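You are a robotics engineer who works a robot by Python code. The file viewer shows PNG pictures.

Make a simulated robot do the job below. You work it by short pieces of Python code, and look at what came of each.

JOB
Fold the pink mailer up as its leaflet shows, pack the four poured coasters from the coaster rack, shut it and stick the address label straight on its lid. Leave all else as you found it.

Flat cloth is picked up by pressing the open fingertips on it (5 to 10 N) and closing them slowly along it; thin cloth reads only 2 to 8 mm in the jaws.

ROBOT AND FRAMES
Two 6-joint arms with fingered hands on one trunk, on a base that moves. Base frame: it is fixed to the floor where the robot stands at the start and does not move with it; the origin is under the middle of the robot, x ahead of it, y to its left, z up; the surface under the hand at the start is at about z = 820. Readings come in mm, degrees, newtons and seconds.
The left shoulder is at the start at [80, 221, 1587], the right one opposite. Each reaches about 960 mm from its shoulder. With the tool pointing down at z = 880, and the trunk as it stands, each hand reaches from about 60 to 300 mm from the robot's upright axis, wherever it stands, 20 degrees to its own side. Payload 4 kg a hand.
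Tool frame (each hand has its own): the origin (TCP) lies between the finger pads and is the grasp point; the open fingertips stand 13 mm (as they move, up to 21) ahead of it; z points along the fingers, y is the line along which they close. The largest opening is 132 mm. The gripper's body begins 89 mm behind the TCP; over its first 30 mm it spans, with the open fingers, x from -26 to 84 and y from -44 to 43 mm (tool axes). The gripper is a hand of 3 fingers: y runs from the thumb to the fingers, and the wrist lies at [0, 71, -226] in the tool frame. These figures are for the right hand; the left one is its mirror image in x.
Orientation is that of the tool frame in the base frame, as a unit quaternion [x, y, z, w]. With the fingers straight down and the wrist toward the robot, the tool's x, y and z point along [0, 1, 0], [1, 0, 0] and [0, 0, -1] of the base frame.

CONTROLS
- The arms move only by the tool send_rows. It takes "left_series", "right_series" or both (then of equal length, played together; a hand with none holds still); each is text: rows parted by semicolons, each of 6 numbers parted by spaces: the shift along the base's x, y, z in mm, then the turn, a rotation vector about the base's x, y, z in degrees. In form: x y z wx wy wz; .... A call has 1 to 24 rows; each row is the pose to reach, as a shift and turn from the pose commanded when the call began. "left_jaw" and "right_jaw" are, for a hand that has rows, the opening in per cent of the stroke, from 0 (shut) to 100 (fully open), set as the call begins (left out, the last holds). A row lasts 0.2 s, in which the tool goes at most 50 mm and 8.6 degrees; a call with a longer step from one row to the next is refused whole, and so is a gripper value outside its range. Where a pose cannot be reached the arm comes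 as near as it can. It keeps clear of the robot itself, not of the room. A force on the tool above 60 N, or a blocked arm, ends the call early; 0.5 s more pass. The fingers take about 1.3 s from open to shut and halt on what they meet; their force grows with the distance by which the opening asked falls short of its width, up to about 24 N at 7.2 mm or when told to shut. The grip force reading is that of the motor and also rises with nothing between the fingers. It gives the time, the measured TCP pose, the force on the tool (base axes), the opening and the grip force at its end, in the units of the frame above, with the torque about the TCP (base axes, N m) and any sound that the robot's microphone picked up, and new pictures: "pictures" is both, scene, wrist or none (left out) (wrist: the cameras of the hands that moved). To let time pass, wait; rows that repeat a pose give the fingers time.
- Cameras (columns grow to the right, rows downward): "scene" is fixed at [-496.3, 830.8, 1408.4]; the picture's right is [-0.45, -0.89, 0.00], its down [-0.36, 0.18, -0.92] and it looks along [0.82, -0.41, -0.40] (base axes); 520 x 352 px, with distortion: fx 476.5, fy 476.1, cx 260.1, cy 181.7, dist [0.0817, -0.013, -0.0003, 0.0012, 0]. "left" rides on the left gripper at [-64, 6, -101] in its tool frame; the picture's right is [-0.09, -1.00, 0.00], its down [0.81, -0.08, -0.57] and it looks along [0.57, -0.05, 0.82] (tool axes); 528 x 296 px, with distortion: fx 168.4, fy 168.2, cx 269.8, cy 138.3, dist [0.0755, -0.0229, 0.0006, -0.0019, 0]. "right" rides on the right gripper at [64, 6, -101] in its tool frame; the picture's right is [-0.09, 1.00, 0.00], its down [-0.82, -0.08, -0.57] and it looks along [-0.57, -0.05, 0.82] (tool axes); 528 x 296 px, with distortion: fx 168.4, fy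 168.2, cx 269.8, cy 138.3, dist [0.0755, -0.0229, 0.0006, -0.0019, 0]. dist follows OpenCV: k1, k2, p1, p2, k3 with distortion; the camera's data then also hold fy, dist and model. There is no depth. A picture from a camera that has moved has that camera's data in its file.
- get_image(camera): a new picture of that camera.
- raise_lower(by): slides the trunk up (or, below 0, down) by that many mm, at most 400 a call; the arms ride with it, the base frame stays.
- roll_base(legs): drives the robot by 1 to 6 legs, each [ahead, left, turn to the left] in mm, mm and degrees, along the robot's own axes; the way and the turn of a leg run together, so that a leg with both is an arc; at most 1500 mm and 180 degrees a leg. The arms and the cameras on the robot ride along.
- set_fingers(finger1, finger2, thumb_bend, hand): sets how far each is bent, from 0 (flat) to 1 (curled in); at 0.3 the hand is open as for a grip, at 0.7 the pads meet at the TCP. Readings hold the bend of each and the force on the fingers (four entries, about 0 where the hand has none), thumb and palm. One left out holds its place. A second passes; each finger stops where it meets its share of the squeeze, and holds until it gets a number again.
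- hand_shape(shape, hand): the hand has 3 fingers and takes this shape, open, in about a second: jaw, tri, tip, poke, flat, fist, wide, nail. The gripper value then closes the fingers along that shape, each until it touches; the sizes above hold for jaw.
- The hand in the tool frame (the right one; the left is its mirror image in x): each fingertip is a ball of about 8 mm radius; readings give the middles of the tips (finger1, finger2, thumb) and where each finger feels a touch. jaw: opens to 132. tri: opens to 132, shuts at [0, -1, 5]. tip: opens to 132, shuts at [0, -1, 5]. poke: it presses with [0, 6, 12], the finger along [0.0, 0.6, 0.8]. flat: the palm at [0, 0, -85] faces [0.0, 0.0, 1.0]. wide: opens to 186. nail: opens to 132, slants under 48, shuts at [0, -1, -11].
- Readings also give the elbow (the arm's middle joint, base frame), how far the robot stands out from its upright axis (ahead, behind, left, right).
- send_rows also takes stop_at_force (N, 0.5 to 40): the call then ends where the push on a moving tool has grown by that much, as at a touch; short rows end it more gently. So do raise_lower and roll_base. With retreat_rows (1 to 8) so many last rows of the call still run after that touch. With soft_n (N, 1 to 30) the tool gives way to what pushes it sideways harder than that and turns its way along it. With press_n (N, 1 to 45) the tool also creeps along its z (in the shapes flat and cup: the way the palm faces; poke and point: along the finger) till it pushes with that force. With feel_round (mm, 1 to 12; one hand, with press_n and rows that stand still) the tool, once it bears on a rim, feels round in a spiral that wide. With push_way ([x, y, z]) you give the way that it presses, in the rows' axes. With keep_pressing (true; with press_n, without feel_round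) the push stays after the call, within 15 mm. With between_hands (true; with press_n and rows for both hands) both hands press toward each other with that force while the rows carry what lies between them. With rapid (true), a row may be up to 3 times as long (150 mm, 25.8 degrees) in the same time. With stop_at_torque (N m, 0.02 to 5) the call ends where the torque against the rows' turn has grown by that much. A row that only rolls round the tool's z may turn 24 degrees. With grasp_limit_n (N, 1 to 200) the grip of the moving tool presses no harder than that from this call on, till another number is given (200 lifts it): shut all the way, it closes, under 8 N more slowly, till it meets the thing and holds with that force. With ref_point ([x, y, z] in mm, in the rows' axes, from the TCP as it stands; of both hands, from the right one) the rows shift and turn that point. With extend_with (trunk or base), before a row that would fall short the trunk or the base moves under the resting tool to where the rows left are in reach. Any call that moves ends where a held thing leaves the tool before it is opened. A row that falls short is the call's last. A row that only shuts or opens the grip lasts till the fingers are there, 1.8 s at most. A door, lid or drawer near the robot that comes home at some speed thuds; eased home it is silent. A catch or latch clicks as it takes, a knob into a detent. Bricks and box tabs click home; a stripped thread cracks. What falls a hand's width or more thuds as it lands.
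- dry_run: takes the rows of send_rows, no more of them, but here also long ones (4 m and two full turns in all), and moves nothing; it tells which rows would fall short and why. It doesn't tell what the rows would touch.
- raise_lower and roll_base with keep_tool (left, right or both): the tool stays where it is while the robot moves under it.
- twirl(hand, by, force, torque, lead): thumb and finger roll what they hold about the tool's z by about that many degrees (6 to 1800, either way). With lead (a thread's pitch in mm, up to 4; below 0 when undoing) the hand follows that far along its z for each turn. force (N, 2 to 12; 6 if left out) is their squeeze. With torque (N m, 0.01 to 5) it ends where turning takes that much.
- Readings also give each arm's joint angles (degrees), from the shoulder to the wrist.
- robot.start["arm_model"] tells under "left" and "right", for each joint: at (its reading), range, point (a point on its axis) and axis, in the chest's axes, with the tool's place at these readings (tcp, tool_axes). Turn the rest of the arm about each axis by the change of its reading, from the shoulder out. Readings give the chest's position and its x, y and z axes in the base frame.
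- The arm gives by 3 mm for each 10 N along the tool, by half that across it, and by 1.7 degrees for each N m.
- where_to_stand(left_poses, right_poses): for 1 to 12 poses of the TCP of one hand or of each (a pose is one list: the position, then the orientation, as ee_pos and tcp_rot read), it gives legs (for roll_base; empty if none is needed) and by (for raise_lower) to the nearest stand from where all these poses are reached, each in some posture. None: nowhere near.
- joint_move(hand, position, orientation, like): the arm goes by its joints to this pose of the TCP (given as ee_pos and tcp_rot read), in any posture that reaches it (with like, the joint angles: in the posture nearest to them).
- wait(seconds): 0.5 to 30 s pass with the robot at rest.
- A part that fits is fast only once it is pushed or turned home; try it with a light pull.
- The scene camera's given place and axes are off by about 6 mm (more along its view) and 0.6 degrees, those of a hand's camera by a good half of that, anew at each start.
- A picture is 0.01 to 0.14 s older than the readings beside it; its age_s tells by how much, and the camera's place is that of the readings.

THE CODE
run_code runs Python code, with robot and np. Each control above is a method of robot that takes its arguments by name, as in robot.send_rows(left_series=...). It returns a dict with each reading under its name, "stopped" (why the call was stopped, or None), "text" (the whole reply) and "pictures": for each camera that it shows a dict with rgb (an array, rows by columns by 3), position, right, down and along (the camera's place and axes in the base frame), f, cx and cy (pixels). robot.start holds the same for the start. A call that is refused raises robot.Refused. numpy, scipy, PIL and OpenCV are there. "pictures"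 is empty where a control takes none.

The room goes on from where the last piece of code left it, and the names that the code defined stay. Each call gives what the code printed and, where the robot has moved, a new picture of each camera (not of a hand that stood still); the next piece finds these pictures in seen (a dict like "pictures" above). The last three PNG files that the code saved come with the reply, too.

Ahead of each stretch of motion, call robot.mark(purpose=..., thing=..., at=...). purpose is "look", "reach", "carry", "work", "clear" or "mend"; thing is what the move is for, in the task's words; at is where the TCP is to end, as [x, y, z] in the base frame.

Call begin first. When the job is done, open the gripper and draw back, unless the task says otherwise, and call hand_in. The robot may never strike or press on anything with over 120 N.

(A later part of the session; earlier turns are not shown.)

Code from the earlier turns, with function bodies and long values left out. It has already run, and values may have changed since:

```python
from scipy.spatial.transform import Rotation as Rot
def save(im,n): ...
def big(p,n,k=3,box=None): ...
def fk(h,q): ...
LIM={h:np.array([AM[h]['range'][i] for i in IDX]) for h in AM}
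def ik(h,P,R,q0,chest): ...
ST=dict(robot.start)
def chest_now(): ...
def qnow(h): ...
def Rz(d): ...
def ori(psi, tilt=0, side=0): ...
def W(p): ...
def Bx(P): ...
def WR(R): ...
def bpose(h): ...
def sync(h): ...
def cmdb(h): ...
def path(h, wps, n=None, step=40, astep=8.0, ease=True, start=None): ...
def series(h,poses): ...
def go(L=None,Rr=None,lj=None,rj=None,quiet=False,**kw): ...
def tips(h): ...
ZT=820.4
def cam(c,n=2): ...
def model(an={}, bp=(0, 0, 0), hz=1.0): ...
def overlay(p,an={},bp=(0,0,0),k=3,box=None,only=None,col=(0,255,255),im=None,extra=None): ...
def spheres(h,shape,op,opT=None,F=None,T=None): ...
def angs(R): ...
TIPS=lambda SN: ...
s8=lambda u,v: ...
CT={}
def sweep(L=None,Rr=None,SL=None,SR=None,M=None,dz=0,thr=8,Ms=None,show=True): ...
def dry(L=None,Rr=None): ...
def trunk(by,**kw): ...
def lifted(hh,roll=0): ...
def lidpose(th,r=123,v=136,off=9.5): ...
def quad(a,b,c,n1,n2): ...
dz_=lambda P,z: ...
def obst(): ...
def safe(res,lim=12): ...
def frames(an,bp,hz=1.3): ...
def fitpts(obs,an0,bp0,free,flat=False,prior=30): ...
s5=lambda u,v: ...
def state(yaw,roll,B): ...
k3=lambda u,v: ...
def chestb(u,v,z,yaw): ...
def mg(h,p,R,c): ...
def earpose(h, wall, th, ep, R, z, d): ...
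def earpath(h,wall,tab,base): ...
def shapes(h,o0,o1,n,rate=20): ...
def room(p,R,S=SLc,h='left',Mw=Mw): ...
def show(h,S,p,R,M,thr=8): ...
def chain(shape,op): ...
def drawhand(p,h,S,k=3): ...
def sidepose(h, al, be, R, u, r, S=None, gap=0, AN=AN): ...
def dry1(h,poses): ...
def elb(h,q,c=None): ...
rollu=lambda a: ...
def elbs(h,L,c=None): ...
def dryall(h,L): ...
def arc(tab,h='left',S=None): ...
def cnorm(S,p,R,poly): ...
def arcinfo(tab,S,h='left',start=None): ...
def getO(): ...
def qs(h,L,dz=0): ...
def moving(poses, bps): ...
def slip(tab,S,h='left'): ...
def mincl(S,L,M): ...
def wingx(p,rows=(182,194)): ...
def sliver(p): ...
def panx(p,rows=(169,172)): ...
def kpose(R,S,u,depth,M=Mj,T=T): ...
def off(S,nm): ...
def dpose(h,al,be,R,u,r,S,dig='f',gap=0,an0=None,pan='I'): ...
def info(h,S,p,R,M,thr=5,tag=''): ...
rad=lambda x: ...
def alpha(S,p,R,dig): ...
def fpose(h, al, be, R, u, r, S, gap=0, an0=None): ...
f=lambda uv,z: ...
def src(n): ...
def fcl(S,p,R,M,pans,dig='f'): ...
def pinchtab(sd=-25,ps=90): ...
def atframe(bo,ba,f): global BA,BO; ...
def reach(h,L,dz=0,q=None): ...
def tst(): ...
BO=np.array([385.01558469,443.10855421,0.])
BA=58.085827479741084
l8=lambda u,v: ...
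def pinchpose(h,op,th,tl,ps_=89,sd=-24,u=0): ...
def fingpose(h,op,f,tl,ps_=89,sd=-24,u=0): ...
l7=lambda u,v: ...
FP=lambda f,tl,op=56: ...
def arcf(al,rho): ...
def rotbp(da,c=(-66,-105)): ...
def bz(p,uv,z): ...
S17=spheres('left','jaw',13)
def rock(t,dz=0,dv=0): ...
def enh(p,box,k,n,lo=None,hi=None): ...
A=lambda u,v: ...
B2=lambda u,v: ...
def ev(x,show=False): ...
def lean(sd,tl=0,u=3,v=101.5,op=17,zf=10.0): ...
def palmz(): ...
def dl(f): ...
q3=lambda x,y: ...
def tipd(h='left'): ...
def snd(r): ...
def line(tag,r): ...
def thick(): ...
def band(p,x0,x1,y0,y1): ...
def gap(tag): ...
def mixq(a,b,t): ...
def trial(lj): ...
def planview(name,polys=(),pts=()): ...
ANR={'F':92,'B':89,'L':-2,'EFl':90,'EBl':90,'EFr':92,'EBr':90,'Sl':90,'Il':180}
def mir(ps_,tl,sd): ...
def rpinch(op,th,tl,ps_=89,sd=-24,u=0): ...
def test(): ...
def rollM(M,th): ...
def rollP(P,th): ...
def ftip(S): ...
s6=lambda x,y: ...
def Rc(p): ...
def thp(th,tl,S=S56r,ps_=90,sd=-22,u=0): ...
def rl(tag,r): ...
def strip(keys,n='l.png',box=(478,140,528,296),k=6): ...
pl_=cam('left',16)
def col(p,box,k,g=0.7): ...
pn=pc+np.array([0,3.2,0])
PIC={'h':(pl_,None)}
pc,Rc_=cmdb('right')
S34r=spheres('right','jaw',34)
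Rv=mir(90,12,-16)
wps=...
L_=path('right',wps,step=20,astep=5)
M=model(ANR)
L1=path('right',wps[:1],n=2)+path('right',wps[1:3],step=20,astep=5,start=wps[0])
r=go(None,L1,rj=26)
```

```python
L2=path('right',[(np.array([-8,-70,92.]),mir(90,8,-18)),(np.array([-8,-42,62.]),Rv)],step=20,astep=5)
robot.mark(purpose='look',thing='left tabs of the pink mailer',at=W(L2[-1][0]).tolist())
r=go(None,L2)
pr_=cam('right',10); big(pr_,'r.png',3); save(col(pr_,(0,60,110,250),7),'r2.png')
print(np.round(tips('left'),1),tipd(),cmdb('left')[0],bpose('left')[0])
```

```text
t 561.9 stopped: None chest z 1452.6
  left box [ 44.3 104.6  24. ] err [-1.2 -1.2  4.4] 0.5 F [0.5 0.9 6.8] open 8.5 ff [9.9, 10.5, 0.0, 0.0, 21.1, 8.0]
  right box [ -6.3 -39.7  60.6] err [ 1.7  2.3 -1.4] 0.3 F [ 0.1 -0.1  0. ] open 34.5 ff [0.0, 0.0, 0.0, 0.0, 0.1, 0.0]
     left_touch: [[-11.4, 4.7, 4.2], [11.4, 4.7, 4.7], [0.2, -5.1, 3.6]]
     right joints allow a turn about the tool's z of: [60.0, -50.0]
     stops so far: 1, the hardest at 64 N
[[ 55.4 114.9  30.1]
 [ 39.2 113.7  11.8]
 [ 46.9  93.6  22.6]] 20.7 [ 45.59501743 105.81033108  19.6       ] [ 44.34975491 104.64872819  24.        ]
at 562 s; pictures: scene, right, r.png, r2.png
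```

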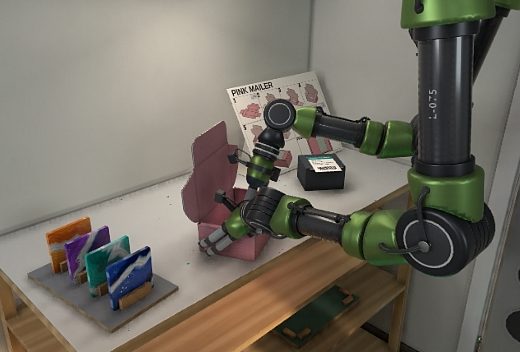

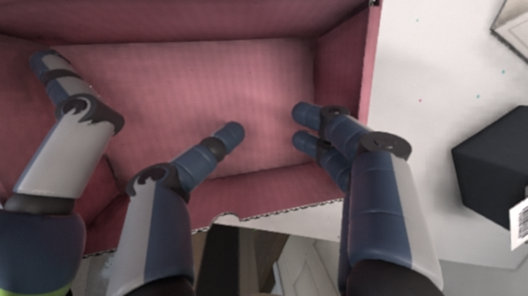

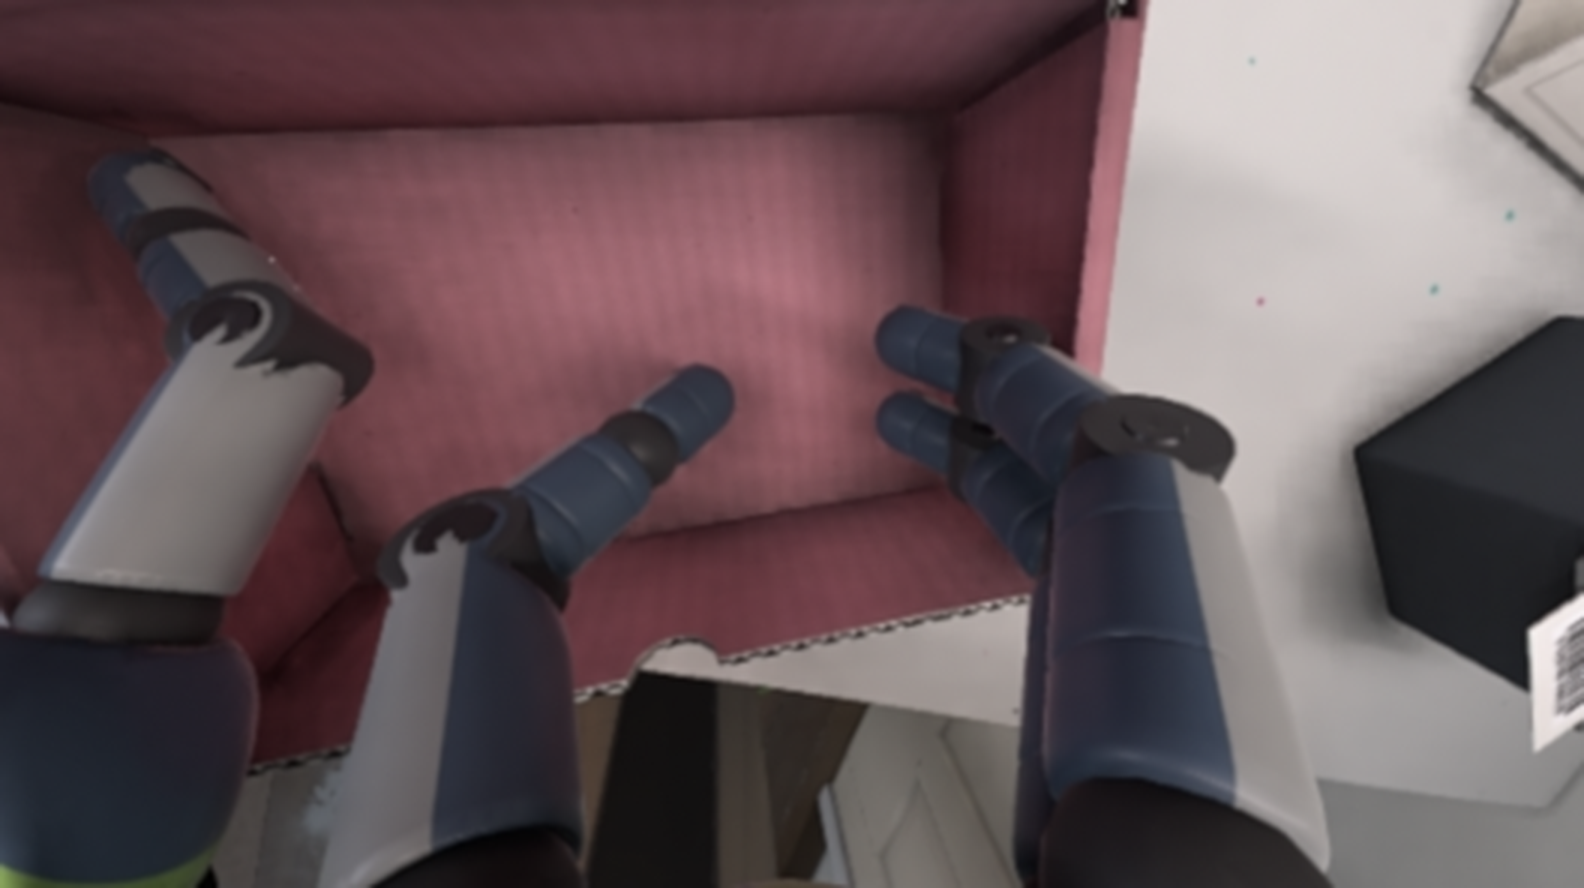

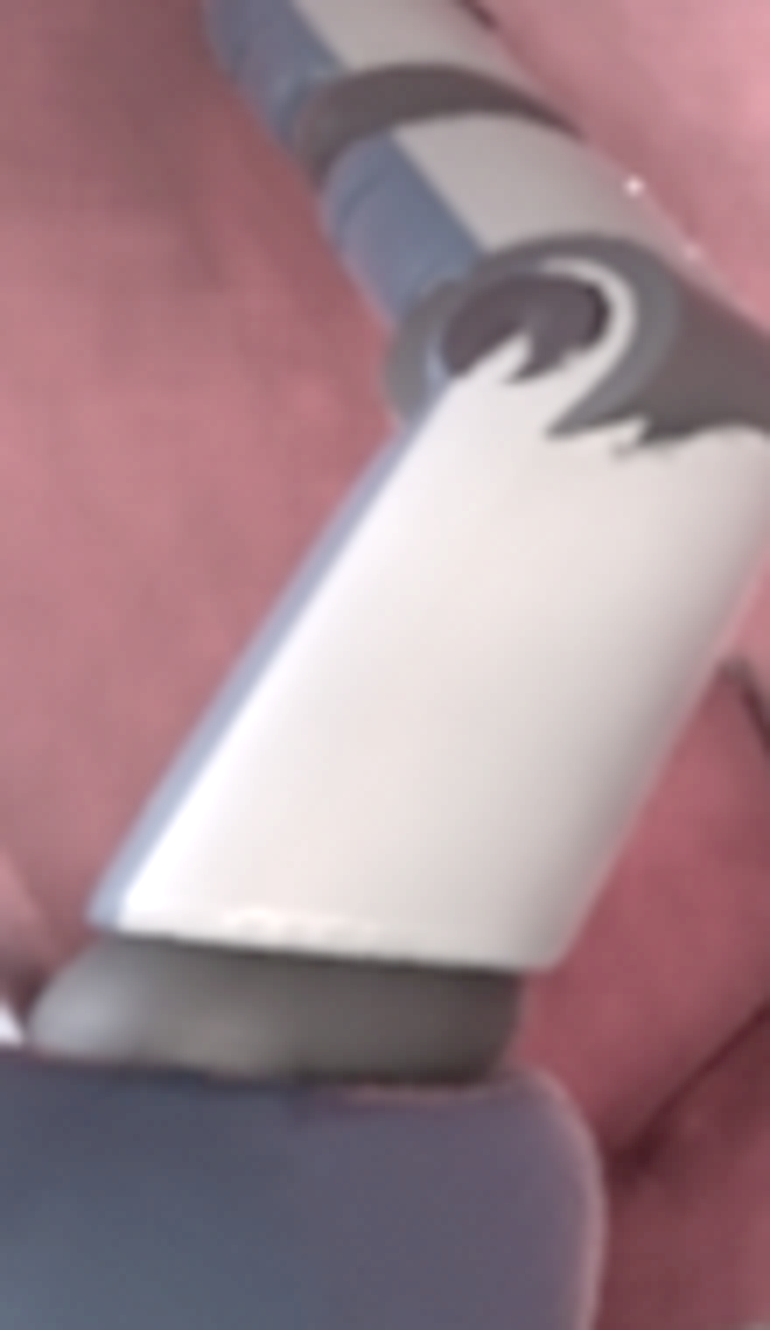

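```python
LP={}
def look(k): LP[k]=cam('right',6)
def lstrip(keys,n='r.png',box=(92,145,132,200),k=8):
    ims=[col(LP[x],box,k,0.9) for x in keys]
    rows=[np.hstack(ims[i:i+4]+[ims[0]*0]*(4-len(ims[i:i+4]))) for i in range(0,len(ims),4)]
    save(np.vstack(rows),n)
def ll(tag,r): print(tag,'z',round(bpose('left')[0][2],1),'d',tipd(),ST['left_finger forces'],np.round(Rz(BA).T@ST['left_force'],1),'th',np.round(tips('left')[2],1),r['stopped'],snd(r))
look('0')
pc,Rc_=cmdb('left'); PL0=pc.copy(); RL0=Rc_.copy()
robot.mark(purpose='mend',thing='left tabs of the pink mailer',at=W(PL0+[0,0,-2.5]).tolist())
r=go([(PL0+[0,0,-1.3],RL0),(PL0+[0,0,-2.5],RL0)],quiet=True); ll('press',r); look('press')
r=go([(PL0+[0,0,-2.5],RL0)]*3,lj=11.5,quiet=True); ll('open',r); look('open')
lstrip(list(LP))
```

```text
press z 23.8 d 20.7 [9.9, 10.5, 0.1, 0.1, 22.1, 9.5] [-0.1  0.9 12.2] th [46.9 93.7 22.4] None []
open z 24.0 d 27.7 [0.0, 0.2, 0.1, 0.1, 1.0, 1.3] [-0.3 -0.1  0.2] th [46.8 88.5 22.8] None []
at 565 s; pictures: scene, left, r.png
```

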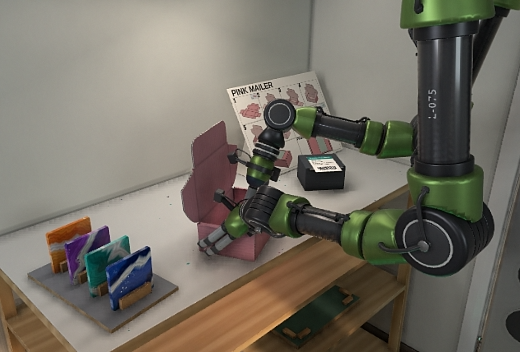

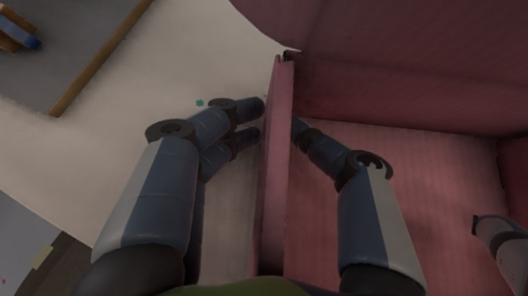

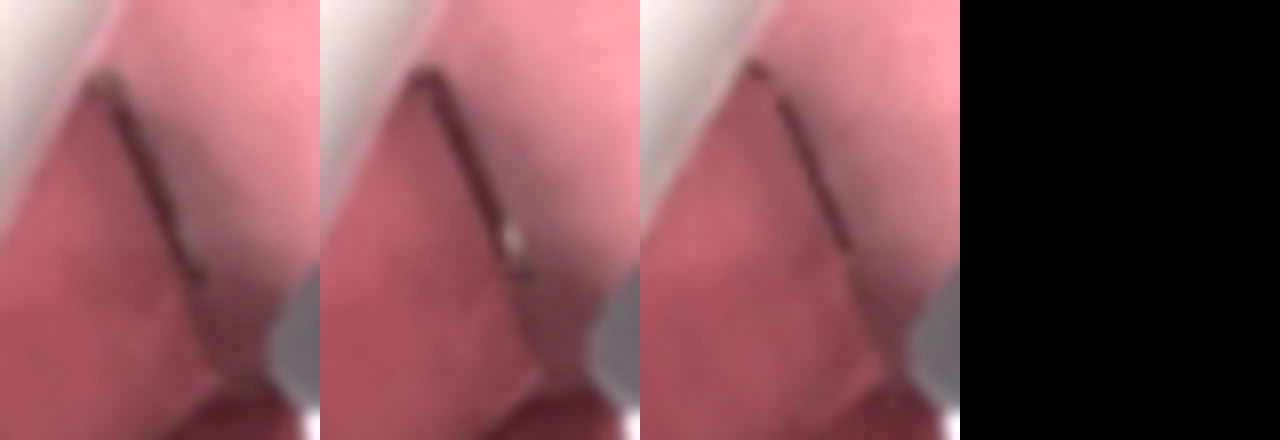

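```python
sync('left'); pc,Rc_=cmdb('left'); PL0=pc.copy(); RL0=Rc_.copy(); print(PL0,angs(RL0))
robot.mark(purpose='mend',thing='left tabs of the pink mailer',at=W(PL0+[0,0,-6]).tolist())
dz=0
for it in range(4):
    f=(Rz(BA).T@ST['left_force'])[2]
    if f>12: break
    dz-=min(5,(13-f)*0.5)
    r=go(path('left',[(PL0+[0,0,dz],RL0)],n=3),quiet=True); ll('press %.1f'%dz,r)
look('p13')
r=go([(PL0+[0,0,dz],RL0)]*6,lj=0,grasp_limit_n=6,quiet=True); ll('close',r); look('c6')
lstrip(['0','open','p13','c6'])
```

```text
[ 44.72867152 103.59686213  24.        ] [91, -2, -48]
press -5.0 z 19.8 d 27.2 [0.0, 1.0, 0.1, 0.0, 1.4, 19.7] [-0.9 -0.9 21.7] th [47.3 91.7 18.5] None ['heard: click, click']
close z 21.3 d 23.7 [3.3, 6.9, 0.0, 0.0, 3.4, 17.0] [-1.1  2.  23. ] th [48.7 91.3 20.4] None []
at 568 s; pictures: scene, left, r.png
```

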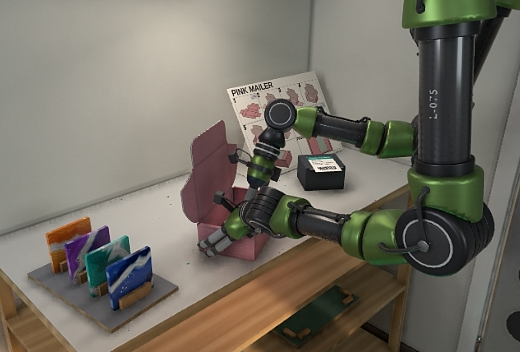

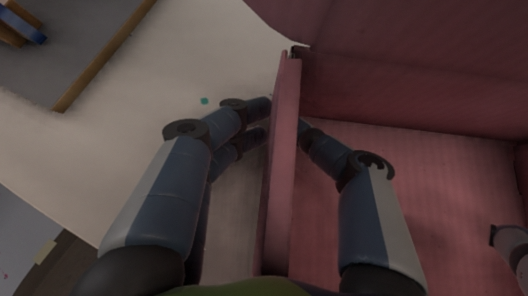

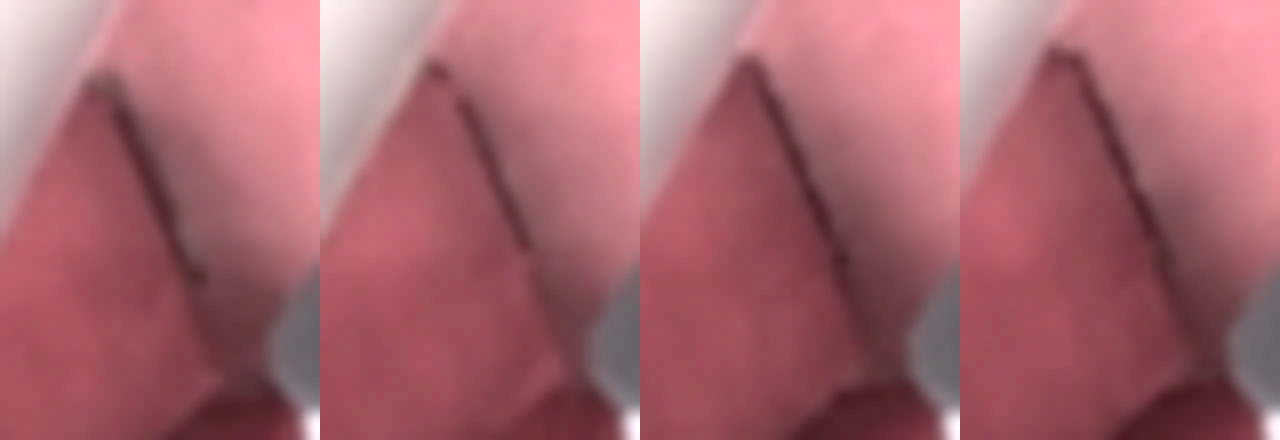

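```python
robot.mark(purpose='clear',thing='left side wall of the pink mailer',at=W(PL0+[0,0,8]).tolist())
r=go(path('left',[(PL0+[0,0.8,8],RL0)],n=5),lj=19,grasp_limit_n=200,quiet=True); ll('free',r); look('free'); sync('left')
lstrip(['0','open','p13','free']); print(np.round(tips('left'),1))
pl_=cam('left',4); big(pl_,'l.png',3)
```

```text
free z 26.1 d 42.0 [0.0, 0.0, 0.1, 0.0, 0.0, 0.0] [ 0.2 -0.2 -0.2] th [48.4 84.  23.6] None []
[[ 56.1 126.5  30.4]
 [ 39.8 125.5  14.1]
 [ 48.4  84.   23.6]]
at 569 s; pictures: scene, left, r.png, l.png
```

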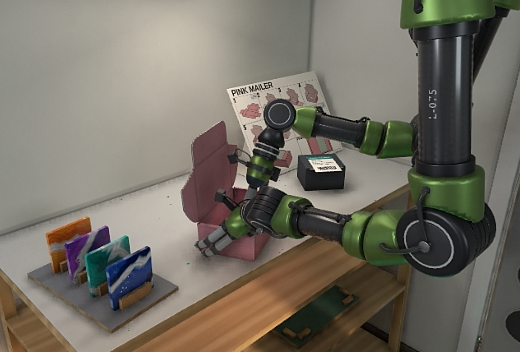

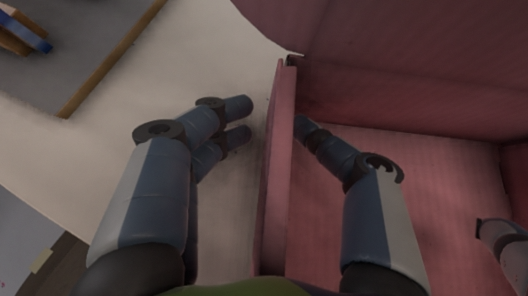

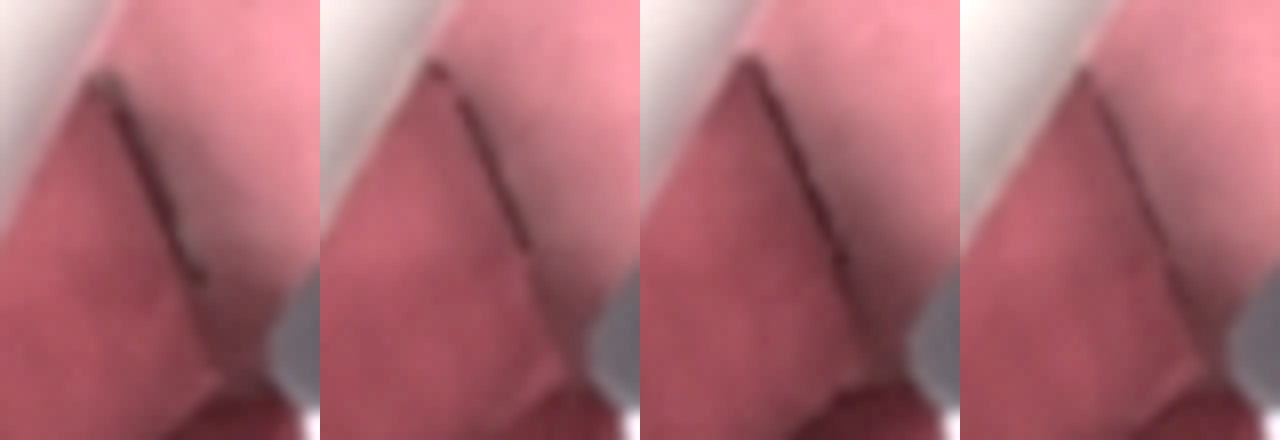

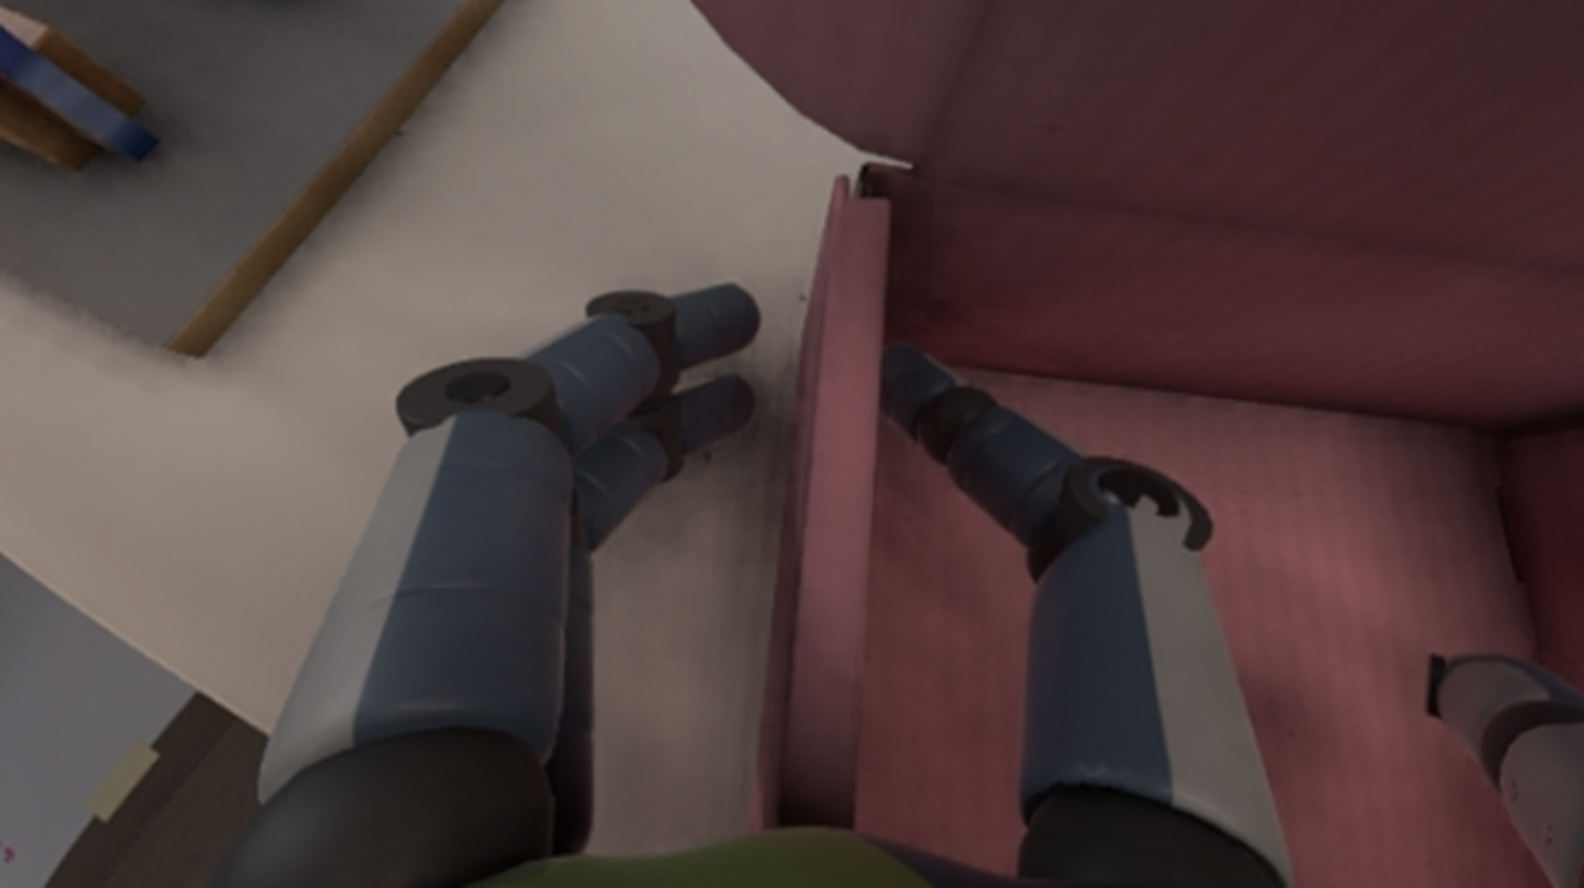

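```python
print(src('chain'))
for op in (95,115,132): print(op,np.round(chain('jaw',op)[0],1).tolist(),np.round(chain('jaw',op)[1],1).tolist())
ch=chest_now(); print(ch[0], Bx(ch[0]))
rng=np.random.default_rng(0)
def allsol(h,p,R,dz=0,n=40,c=None):
    c=c or (ch[0]+[0,0,dz],ch[1]); out=[]
    for i in range(n):
        q0=rng.uniform(LIM[h][:,0],LIM[h][:,1]) if i else qnow(h)
        q,e,m=ik(h,W(p),WR(R),q0,c); q=(q+180)%360-180
        m=np.minimum(q-LIM[h][:,0],LIM[h][:,1]-q).min()
        if e<0.5 and m>-15 and not any(np.abs(q-o[0]).max()<2 for o in out):
            E=fk(h,q)[2][2]; out.append((q,m,E))
    return [(np.round(q).astype(int).tolist(),int(m),np.round(E).astype(int).tolist()) for q,m,E in out]
hr=24.2
def rackpose(name,z=70,phi=12,depth=0):
    c={'blue':(CT['blue L']+CT['blue R'])/2,'teal':(CT['teal L']+CT['teal R'])/2,'purple':(CT['purple L']+CT['purple R'])/2}
    c['orange']=c['purple']+(CT['orange L']-CT['purple L'])
    p=Bx(c[name]); p[2]=z
    return p,ori(90+hr-BA,0,-90+phi)
for nm in('blue','orange'):
  for dz in(0,-150,-300):
    p,R=rackpose(nm); print(nm,dz,np.round(p),allsol('left',p,R,dz))
for ps0,sd in((-90,12),(90,-25)):
  for dz in(100,0,-150): print(ps0,dz,allsol('left',np.array([-10,0,12.]),ori(ps0,0,sd),dz))
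```

```text
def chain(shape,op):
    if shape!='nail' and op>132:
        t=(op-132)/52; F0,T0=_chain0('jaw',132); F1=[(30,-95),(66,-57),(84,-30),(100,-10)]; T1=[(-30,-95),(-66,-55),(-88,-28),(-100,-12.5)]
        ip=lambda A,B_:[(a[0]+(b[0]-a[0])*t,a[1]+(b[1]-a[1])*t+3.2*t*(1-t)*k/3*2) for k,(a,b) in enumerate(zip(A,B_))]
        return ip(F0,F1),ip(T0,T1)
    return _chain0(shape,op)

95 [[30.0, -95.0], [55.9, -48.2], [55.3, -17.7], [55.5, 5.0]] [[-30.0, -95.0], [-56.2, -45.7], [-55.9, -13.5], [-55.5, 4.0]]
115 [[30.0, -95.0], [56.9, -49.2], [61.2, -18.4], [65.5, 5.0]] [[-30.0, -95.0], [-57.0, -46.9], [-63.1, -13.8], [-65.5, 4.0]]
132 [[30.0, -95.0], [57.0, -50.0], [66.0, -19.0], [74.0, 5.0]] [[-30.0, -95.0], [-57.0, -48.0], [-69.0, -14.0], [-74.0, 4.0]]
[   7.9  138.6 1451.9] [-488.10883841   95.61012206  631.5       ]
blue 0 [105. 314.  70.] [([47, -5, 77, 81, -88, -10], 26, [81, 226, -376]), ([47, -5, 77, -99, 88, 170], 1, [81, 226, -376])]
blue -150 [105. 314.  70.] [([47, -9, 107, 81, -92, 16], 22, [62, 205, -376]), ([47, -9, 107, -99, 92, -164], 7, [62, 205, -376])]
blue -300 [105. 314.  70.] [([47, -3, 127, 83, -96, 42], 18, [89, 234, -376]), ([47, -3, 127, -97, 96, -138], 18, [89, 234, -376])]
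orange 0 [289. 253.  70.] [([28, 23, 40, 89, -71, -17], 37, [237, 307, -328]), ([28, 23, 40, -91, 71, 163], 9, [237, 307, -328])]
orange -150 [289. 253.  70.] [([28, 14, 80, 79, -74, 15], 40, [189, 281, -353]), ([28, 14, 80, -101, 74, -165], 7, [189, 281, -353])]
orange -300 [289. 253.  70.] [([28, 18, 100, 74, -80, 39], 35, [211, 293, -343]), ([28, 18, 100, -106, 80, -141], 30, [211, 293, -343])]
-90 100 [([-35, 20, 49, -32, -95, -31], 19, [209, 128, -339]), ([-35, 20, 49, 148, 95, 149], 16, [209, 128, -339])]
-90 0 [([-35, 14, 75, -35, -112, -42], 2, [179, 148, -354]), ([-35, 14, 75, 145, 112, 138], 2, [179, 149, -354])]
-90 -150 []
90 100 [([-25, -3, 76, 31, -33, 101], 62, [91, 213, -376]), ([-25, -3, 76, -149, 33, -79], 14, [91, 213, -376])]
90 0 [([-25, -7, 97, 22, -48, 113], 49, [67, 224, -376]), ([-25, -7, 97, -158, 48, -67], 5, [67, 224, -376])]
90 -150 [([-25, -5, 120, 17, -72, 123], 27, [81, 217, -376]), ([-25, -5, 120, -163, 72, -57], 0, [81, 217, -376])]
at 569 s; pictures: none, as the robot has not moved
```

```python
def one(h,p,R,q0,dz=0):
    q,e,m=ik(h,W(p),WR(R),np.array(q0,float),(ch[0]+[0,0,dz],ch[1])); E=fk(h,q)[2][2]
    return (np.round(q).astype(int).tolist(),int(m) if e<0.5 else 'X%d'%e,np.round(E[:2]).astype(int).tolist())
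for dz in(0,30,60,100):
  for phi in(5,15,25):
    print(dz,phi,'box',one('left',np.array([-10,0,14.]),ori(-90,0,phi),[-35,20,49,-32,-95,-31],dz),'hi',one('left',np.array([-10,0,100.]),ori(-90,0,phi),[-35,20,49,-32,-95,-31],dz),'or',one('left',*rackpose('orange',65,phi),[28,23,40,89,-71,-17],dz)[:2])
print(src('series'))
```

```text
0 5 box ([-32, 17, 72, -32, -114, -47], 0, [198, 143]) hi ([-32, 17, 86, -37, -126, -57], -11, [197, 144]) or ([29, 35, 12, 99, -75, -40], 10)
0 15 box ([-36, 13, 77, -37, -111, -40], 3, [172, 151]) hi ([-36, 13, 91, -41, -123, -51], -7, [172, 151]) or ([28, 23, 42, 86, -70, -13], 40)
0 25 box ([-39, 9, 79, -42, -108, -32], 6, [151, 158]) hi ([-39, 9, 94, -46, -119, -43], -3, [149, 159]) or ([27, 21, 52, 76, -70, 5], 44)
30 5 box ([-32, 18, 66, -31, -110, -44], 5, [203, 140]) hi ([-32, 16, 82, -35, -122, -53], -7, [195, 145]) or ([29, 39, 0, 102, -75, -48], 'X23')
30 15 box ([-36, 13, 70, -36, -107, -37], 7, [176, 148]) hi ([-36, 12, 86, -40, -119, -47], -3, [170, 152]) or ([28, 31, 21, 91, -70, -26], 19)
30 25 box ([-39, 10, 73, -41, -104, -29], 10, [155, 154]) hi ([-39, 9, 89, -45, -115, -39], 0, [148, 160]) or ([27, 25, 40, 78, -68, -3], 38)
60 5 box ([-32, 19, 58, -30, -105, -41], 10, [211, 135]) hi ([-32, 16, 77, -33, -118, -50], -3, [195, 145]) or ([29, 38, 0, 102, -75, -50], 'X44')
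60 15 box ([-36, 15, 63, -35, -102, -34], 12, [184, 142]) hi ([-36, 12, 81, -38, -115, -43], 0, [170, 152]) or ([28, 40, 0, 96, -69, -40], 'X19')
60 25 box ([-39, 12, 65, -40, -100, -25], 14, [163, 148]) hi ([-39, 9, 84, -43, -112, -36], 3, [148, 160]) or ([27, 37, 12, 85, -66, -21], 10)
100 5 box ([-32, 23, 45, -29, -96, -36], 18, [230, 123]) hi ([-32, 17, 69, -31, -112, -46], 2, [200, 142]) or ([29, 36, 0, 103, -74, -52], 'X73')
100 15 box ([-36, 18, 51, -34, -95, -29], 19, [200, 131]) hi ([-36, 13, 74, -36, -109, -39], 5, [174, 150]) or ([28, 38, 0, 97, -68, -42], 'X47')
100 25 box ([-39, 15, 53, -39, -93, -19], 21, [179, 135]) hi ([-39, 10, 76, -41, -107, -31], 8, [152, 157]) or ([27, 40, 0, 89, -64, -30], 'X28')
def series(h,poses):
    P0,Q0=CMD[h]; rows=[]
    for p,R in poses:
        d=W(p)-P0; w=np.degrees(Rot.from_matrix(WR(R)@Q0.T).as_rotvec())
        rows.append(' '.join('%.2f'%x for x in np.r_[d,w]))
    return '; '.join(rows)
at 569 s; pictures: none, as the robot has not moved
```

```python
def chest_at(x,y,hd,z): 
    return np.array([x,y,z])+Rz(hd)@np.array([2.0,-1.5,0]),Rz(hd)
def one2(h,p,R,q0,c):
    q,e,m=ik(h,W(p),WR(R),np.array(q0,float),c); E=fk(h,q)[2][2]
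    return (np.round(q).astype(int).tolist(),int(m) if e<0.5 else -int(e+1),np.round(E[:2]).astype(int).tolist())
tdir=Rz(18.45)@np.array([0,1.,0])
for hd in(28,18,8,-2,-12):
  for s in(-60,0,60):
    for z in (1452,1490):
      c=chest_at(5.5+s*tdir[0],139.5+s*tdir[1],hd,z); phi=18
      a=one2('left',np.array([-10,0,14.]),ori(-90,0,phi),[-35,20,49,-32,-95,-31],c); b_=one2('left',np.array([-10,0,90.]),ori(-90,0,phi),[-35,20,49,-32,-95,-31],c)
      o=one2('left',*rackpose('orange',65,phi),[28,23,40,89,-71,-17],c); bl=one2('left',*rackpose('blue',65,phi),[47,-5,77,81,-88,-10],c)
      print(hd,s,z,'box',a[1:],'hi',b_[1:],'or',o[1],o[0][2],'blue',bl[1:],bl[0])
print(dry1('left',[(np.array([10,100,140.]),ori(90,0,-40)),(np.array([-20,60,140.]),ori(20,0,-20)),(np.array([-20,30,140.]),ori(-40,0,0)),(np.array([-10,0,90.]),ori(-90,0,18)),(np.array([-10,0,14.]),ori(-90,0,18))]))
```

```text
28 -60 1452 box (8, [150, 177]) hi (-1, [150, 177]) or 21 23 blue (22, [111, 264]) [51, 3, 72, 75, -92, -4]
28 -60 1490 box (13, [156, 174]) hi (3, [149, 178]) or -23 0 blue (24, [123, 279]) [51, 6, 61, 75, -90, -12]
28 0 1452 box (4, [164, 154]) hi (-5, [163, 154]) or 43 46 blue (27, [78, 223]) [46, -5, 81, 76, -88, -2]
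28 0 1490 box (9, [170, 149]) hi (0, [162, 155]) or 20 23 blue (28, [90, 235]) [46, -3, 71, 77, -86, -9]
28 60 1452 box (2, [180, 122]) hi (-8, [177, 125]) or 50 57 blue (33, [43, 193]) [39, -12, 87, 78, -81, -1]
28 60 1490 box (8, [187, 116]) hi (-3, [177, 125]) or 40 43 blue (35, [55, 203]) [39, -10, 78, 79, -80, -8]
18 -60 1452 box (6, [118, 204]) hi (-2, [120, 204]) or 35 38 blue (16, [94, 264]) [67, 2, 74, 73, -98, -6]
18 -60 1490 box (11, [123, 202]) hi (1, [117, 205]) or -12 4 blue (19, [102, 282]) [67, 4, 63, 72, -96, -13]
18 0 1452 box (2, [138, 187]) hi (-7, [138, 187]) or 41 54 blue (20, [72, 213]) [63, -7, 83, 75, -94, -4]
18 0 1490 box (7, [143, 184]) hi (-2, [136, 188]) or 36 38 blue (22, [80, 229]) [63, -4, 73, 74, -92, -11]
18 60 1452 box (0, [160, 161]) hi (-10, [159, 162]) or 46 64 blue (26, [44, 172]) [57, -15, 89, 76, -89, -3]
18 60 1490 box (4, [166, 157]) hi (-5, [158, 163]) or 47 52 blue (28, [53, 185]) [57, -12, 80, 76, -87, -10]
8 -60 1452 box (6, [80, 219]) hi (-2, [82, 219]) or 32 43 blue (11, [82, 271]) [84, 2, 73, 71, -104, -8]
8 -60 1490 box (11, [85, 218]) hi (2, [79, 219]) or -2 16 blue (13, [84, 290]) [84, 5, 62, 70, -101, -15]
8 0 1452 box (1, [103, 211]) hi (-8, [106, 210]) or 36 58 blue (13, [75, 214]) [80, -7, 82, 72, -101, -6]
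8 0 1490 box (6, [109, 209]) hi (-3, [103, 211]) or 37 44 blue (15, [78, 230]) [80, -4, 73, 71, -99, -13]
8 60 1452 box (-2, [131, 193]) hi (-12, [133, 192]) or 41 68 blue (18, [61, 162]) [76, -15, 90, 74, -97, -6]
8 60 1490 box (2, [137, 190]) hi (-7, [130, 194]) or 42 57 blue (20, [65, 177]) [76, -12, 81, 73, -95, -12]
-2 -60 1452 box (8, [41, 218]) hi (-1, [44, 219]) or 28 43 blue (6, [65, 286]) [99, 4, 70, 69, -109, -10]
-2 -60 1490 box (13, [47, 219]) hi (3, [40, 218]) or -1 14 blue (7, [62, 306]) [99, 8, 59, 67, -106, -18]
-2 0 1452 box (1, [65, 221]) hi (-7, [67, 221]) or 31 59 blue (7, [75, 226]) [97, -5, 81, 70, -107, -8]
-2 0 1490 box (6, [70, 221]) hi (-3, [64, 221]) or 33 46 blue (9, [73, 243]) [97, -2, 71, 68, -105, -15]
-2 60 1452 box (-3, [96, 214]) hi (-13, [98, 213]) or 35 70 blue (10, [79, 170]) [94, -13, 89, 71, -105, -8]
-2 60 1490 box (1, [101, 213]) hi (-8, [95, 214]) or 37 59 blue (12, [78, 186]) [94, -11, 80, 70, -102, -14]
-12 -60 1452 box (11, [9, 200]) hi (2, [10, 201]) or 15 39 blue (-6, [38, 305]) [114, 9, 65, 67, -113, -13]
-12 -60 1490 box (16, [14, 202]) hi (6, [8, 200]) or -8 30 blue (-6, [29, 326]) [114, 12, 53, 64, -109, -21]
-12 0 1452 box (3, [27, 216]) hi (-6, [29, 216]) or 19 57 blue (-5, [64, 247]) [113, -1, 77, 68, -112, -10]
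-12 0 1490 box (8, [32, 216]) hi (-1, [26, 216]) or 19 43 blue (-5, [57, 264]) [113, 1, 67, 65, -110, -18]
-12 60 1452 box (-2, [57, 221]) hi (-12, [59, 221]) or 24 69 blue (-4, [86, 192]) [111, -10, 86, 69, -111, -10]
-12 60 1490 box (2, [62, 221]) hi (-7, [56, 221]) or 24 58 blue (-4, [80, 208]) [111, -8, 77, 66, -108, -16]
['left hand would fall short: row 2, 3, 4, 5 (row 2: joint 5 at its end (1 is at the shoulder); short by 8.0 mm and 12.0 degrees; no clear posture reaches the last pose from here; it does with the base 71.0 mm ahead and -71.0 to the left; it does with the tool turned by [21.0, -22.0, 0.0] degrees about the base axes; with extend_with the robot looks for a place from which the rows are in reach)']
at 569 s; pictures: scene
```

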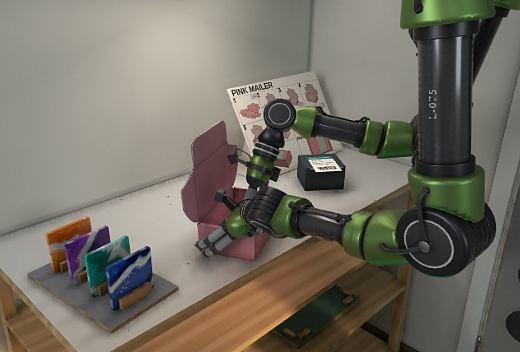

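```python
def pl(p,R): return np.r_[W(p),Rot.from_matrix(WR(R)).as_quat()].tolist()
for phi in (12,22):
    r=robot.where_to_stand(left_poses=[pl(np.array([-10,0,14.]),ori(-90,0,phi)),pl(np.array([-10,0,85.]),ori(-90,-10,phi)),pl(*rackpose('blue',65,phi)),pl(*rackpose('orange',65,phi))])
    print(phi,r['text'][:300])
print(one('left',np.array([-10,0,85.]),ori(-90,-10,18),[-35,20,49,-32,-95,-31]),one('left',np.array([-10,0,85.]),ori(-90,10,18),[-35,20,49,-32,-95,-31]))
nT=Rz(18.45)@np.array([1.,0,0]); print('box n,t',BO@nT,BO@tdir,'base',np.array([5.5,139.5,0])@nT,np.array([5.5,139.5,0])@tdir,'plate',CT['plate']@nT,CT['plate']@tdir)
for hd in(28,18):
  c=chest_at(5.5,139.5,hd,1475)
  for dn,dt in((0,0),(60,0),(120,0),(60,50),(120,50)):
    o=[]
    for da in(-25,0,20):
        P=W(np.array([0,0,14.]))+nT*dn+tdir*dt; Rw=Rz(BA+da)@ori(-90,0,18)
        q,e,m=ik('left',P,Rw,np.array([-35,20,49,-32,-95,-31.]),c); E=fk('left',q)[2][2]; o.append((int(m) if e<.5 else -int(e+1),int(q[2]),np.round(E[:2]).astype(int).tolist()))
    print(hd,dn,dt,o)
```

```text
12 legs: None
by: None
22 legs: None
by: None
([-39, 16, 81, -49, -124, -48], -8, [182, 132]) ([-34, 7, 97, -34, -115, -45], 0, [144, 175])
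box n,t 533.7749769432935 250.07518083846696 base 49.36583799227154 130.58910383075917 plate 467.4727239533252 497.8581211950231
28 0 0 [(23, 80, [138, 176]), (8, 71, [174, 149]), (0, 62, [205, 130])]
28 60 0 [(27, 68, [190, 149]), (14, 56, [229, 121]), (7, 43, [267, 100])]
28 120 0 [(33, 51, [249, 122]), (23, 30, [301, 87]), (-24, 10, [344, 66])]
28 60 50 [(31, 72, [180, 168]), (15, 61, [219, 145]), (7, 50, [257, 128])]
28 120 50 [(35, 56, [241, 145]), (23, 40, [288, 118]), (-6, 26, [325, 103])]
18 0 0 [(22, 87, [108, 204]), (6, 79, [147, 184]), (-2, 72, [179, 171])]
18 60 0 [(25, 77, [160, 184]), (10, 67, [201, 165]), (2, 58, [237, 153])]
18 120 0 [(30, 64, [218, 168]), (16, 51, [264, 148]), (11, 35, [310, 134])]
18 60 50 [(29, 81, [147, 199]), (13, 72, [188, 184]), (3, 63, [224, 174])]
18 120 50 [(33, 68, [207, 187]), (18, 56, [251, 171]), (11, 43, [294, 160])]
at 569 s; pictures: scene
```

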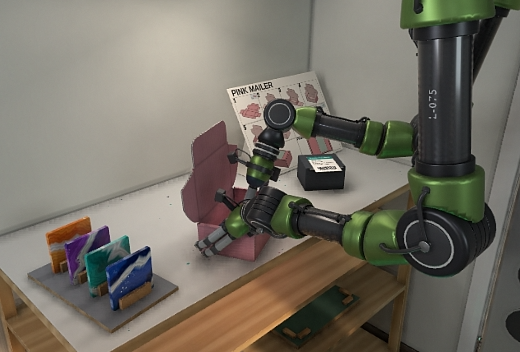

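```python
def inframe(n,t,ba):
    O_=nT*n+tdir*t
    def f(p,R): return Bx(O_+Rz(ba)@np.array(p,float)+[0,0,ZT]),Rz(ba-BA)@R
    return f
print(BO, W(np.zeros(3)))
for n_,t_,ba in((545,255,18),(545,265,10),(535,270,15),(560,275,12)):
    f=inframe(n_,t_,ba)
    L_=[f([-60,60,140],ori(60,0,-30)),f([-60,0,140],ori(0,30,0)),f([-30,0,130],ori(-50,20,10)),f([-10,0,90],ori(-90,0,18)),f([-10,0,14],ori(-90,0,18))]
    print(n_,t_,ba,[one('left',*x,[-35,20,49,-32,-95,-31])[1:] for x in L_])
    print('   ',dry1('left',L_)[0][:330])
```

```text
[427.19601222 406.14885107   0.        ] [427.19601222 406.14885107 820.4       ]
545 255 18 [(2, [85, 220]), (-10, [107, 204]), (-9, [146, 184]), (12, [136, 179]), (21, [135, 179])]
    left hand would fall short: row 2, 3, 4, 5 (row 2: joint 5 at its end (1 is at the shoulder); short by 44.0 mm and 50.0 degrees; no clear posture reaches the last pose from here; it does with the base 100.0 mm ahead and 0.0 to the left; it does with the tool turned by [27.0, 9.0, 9.0] degrees about the base axes; with extend_wit
545 265 10 [(-4, [116, 224]), (-10, [103, 209]), (-5, [142, 190]), (19, [123, 190]), (28, [122, 191])]
    left hand would fall short: row 1, 2, 3, 4, 5 (row 1: joint 5 at its end (1 is at the shoulder); short by 8.0 mm and 4.0 degrees; no clear posture reaches the last pose from here; it does with the base 100.0 mm ahead and 0.0 to the left; it does with the tool turned by [3.0, -15.0, 0.0] degrees about the base axes; with extend_w
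535 270 15 [(-1, [90, 221]), (-10, [95, 212]), (-8, [134, 193]), (15, [120, 191]), (24, [119, 192])]
    left hand would fall short: row 2, 3, 4, 5 (row 2: joint 5 at its end (1 is at the shoulder); short by 58.0 mm and 67.0 degrees; no clear posture reaches the last pose from here; it does with the base 100.0 mm ahead and 0.0 to the left; it does with the tool turned by [4.0, -14.0, 0.0] degrees about the base axes; with extend_wi
560 275 12 [(-3, [125, 225]), (-10, [115, 205]), (-5, [154, 187]), (19, [135, 185]), (28, [134, 185])]
    left hand would fall short: row 1, 2, 3, 4, 5 (row 1: joint 5 at its end (1 is at the shoulder); short by 6.0 mm and 3.0 degrees; the last pose is in reach with the trunk moved by -150.0 mm; with extend_with the robot looks for a place from which the rows are in reach)
at 569 s; pictures: scene
```

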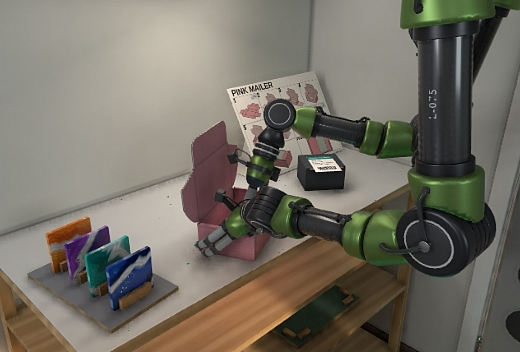

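```python
def fkb(h,q,c=None):
    c=c or ch; p,r,_,_=fk(h,np.array(q,float)); return Bx(c[0]+c[1]@p),Rz(BA).T@c[1]@r
def qof(h,pose_,q0,c=None): return ik(h,W(pose_[0]),WR(pose_[1]),np.array(q0,float),c or ch)[0]
def dry2(L,Rr):
    n=max(len(L),len(Rr)); L=L+[L[-1]]*(n-len(L)); Rr=Rr+[Rr[-1]]*(n-len(Rr))
    t=robot.dry_run(left_series=series('left',L),right_series=series('right',Rr))['text']; return [l[:330] for l in t.split('\n') if 'fingertips' not in l]
Raway=[(np.array([-60,-120,170.]),mir(90,0,-20)),(np.array([-140,-230,170.]),mir(100,0,-20))]
for n_,t_,ba in((545,255,18),(545,265,10),(535,270,15)):
    f=inframe(n_,t_,ba)
    qa=qof('left',rackpose('blue',110,18),[47,-5,77,81,-88,-10]); qb=qof('left',f([-10,0,95],ori(-90,0,18)),[-35,20,49,-32,-95,-31])
    L_=[(np.array([0,140,150.]),ori(80,0,-55)),fkb('left',qa)]+[fkb('left',qa+(qb-qa)*t) for t in np.linspace(0,1,9)[1:]]+[f([-10,0,14],ori(-90,0,18))]
    print(n_,t_,ba,np.round(qa),np.round(qb)); print('   ',dry2(L_,Raway))
O_=nT*n_+tdir*t_
for p,R in L_: print(np.round(Rz(ba).T@(W(p)-O_-[0,0,ZT])),'z',np.round(Rz(ba).T@WR(R)[:,2],2),'y',np.round(Rz(ba).T@WR(R)[:,1],2))
```

```text
545 255 18 [ 46.  -7.  91.  76. -90.   5.] [ -34.    5.   99.  -44. -103.  -70.]
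    ["left hand would fall short: row 2, 3, 4, 5, 6, 7, 8, 9, 10, 11 (row 2: the arm would meet the robot's body; short by 168.0 mm and 16.0 degrees; no clear posture reaches the last pose from here; it does with the base 100.0 mm ahead and 0.0 to the left; it does with the tool turned by [27.0, 9.0, 9.0] degrees about the base axes; "]
545 265 10 [ 46.  -7.  91.  76. -90.   5.] [-32.   3. 102. -43. -96. -78.]
    ["left hand would fall short: row 2, 3, 4, 5, 6, 7, 8, 9, 10, 11 (row 2: the arm would meet the robot's body; short by 168.0 mm and 16.0 degrees; no clear posture reaches the last pose from here; it does with the base 100.0 mm ahead and 0.0 to the left; it does with the tool turned by [3.0, -15.0, 0.0] degrees about the base axes;"]
535 270 15 [ 46.  -7.  91.  76. -90.   5.] [ -33.    2.  102.  -44. -100.  -74.]
    ["left hand would fall short: row 2, 3, 4, 5, 6, 7, 8, 9, 10, 11 (row 2: the arm would meet the robot's body; short by 168.0 mm and 16.0 degrees; no clear posture reaches the last pose from here; it does with the base 100.0 mm ahead and 0.0 to the left; it does with the tool turned by [4.0, -14.0, 0.0] degrees about the base axes;"]
[-67. 103. 150.] z [ 0.78  0.26 -0.57] y [-0.32  0.95  0.  ]
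[-59. 306. 110.] z [ 0.94  0.15 -0.31] y [-0.16  0.99  0.  ]
[-29. 249.  90.] z [ 0.93 -0.   -0.37] y [0.13 0.94 0.31]
[-11. 195.  73.] z [ 0.88 -0.16 -0.44] y [0.4  0.73 0.55]
[ -3. 145.  58.] z [ 0.8  -0.29 -0.53] y [0.61 0.39 0.7 ]
[ -2. 104.  47.] z [ 0.68 -0.37 -0.64] y [ 0.68 -0.02  0.73]
[-4. 71. 43.] z [ 0.54 -0.38 -0.75] y [ 0.62 -0.42  0.66]
[-7. 44. 49.] z [ 0.42 -0.31 -0.85] y [ 0.46 -0.74  0.49]
[-8. 22. 66.] z [ 0.34 -0.18 -0.92] y [ 0.23 -0.94  0.26]
[-10.  -0.  95.] z [ 0.31  0.   -0.95] y [-0. -1. -0.]
[-10.   0.  14.] z [ 0.31  0.   -0.95] y [ 0. -1.  0.]
at 569 s; pictures: scene
```

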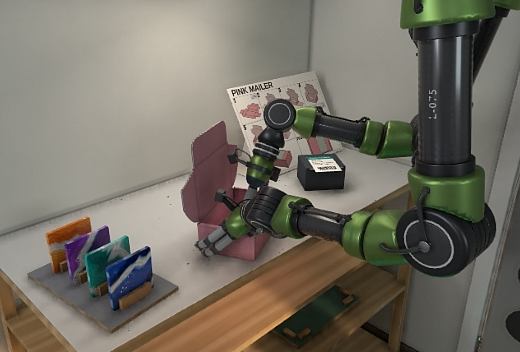

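```python
L_=path('right',[(np.array([-15,-50,105.]),mir(92,8,-18)),(np.array([-60,-140,140.]),mir(100,0,-20)),(np.array([-125,-225,150.]),mir(112,0,-20))],step=35,astep=6)
sweep(None,L_,S17,S34r,model(ANR),thr=8); print(dryall('right',L_))
robot.mark(purpose='clear',thing='pink mailer',at=W(L_[-1][0]).tolist())
r=go(None,L_); ch=chest_now()
for n_,t_,ba in((545,255,18),(545,265,10),(535,270,15),(570,270,12)):
    f=inframe(n_,t_,ba)
    print(n_,t_,ba,robot.where_to_stand(left_poses=[pl(*f([-10,0,14],ori(-90,0,18))),pl(*f([-10,0,90],ori(-90,0,18)))])['text'].replace('\n',' '))
for nm in('blue','teal','purple','orange'): print(nm,robot.where_to_stand(left_poses=[pl(*rackpose(nm,65,18)),pl(*rackpose(nm,105,18))])['text'].replace('\n',' '))
```

```text
8 rows {}
  end q {'left': [-11, -18, 98, 42, -28, 71], 'right': [11, -13, 127, 41, -95, 90]}
every row is in reach
t 571.6 stopped: None chest z 1453.2
  left box [ 45.2 107.7  28.1] err [0.7 1.5 2. ] 0.3 F [-0.1  0.3 -0.2] open 25.0 ff [0.1, 0.0, 0.1, 0.0, 0.0, 0.0]
  right box [-123.7 -224.8  150. ] err [1.3 0.2 0. ] 0.2 F [-0.3 -0.1 -0.1] open 34.5 ff [0.0, 0.0, 0.1, 0.1, 0.0, 0.0]
     right joints allow a turn about the tool's z of: [70.0, -30.0]
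     stops so far: 1, the hardest at 64 N
545 255 18 legs: [] by: 0.0
545 265 10 legs: [] by: 0.0
535 270 15 legs: [] by: 0.0
570 270 12 legs: [] by: 0.0
blue legs: [] by: -100.0
teal legs: [] by: -100.0
purple legs: [] by: -100.0
orange legs: [] by: -200.0
at 572 s; pictures: scene, right
```

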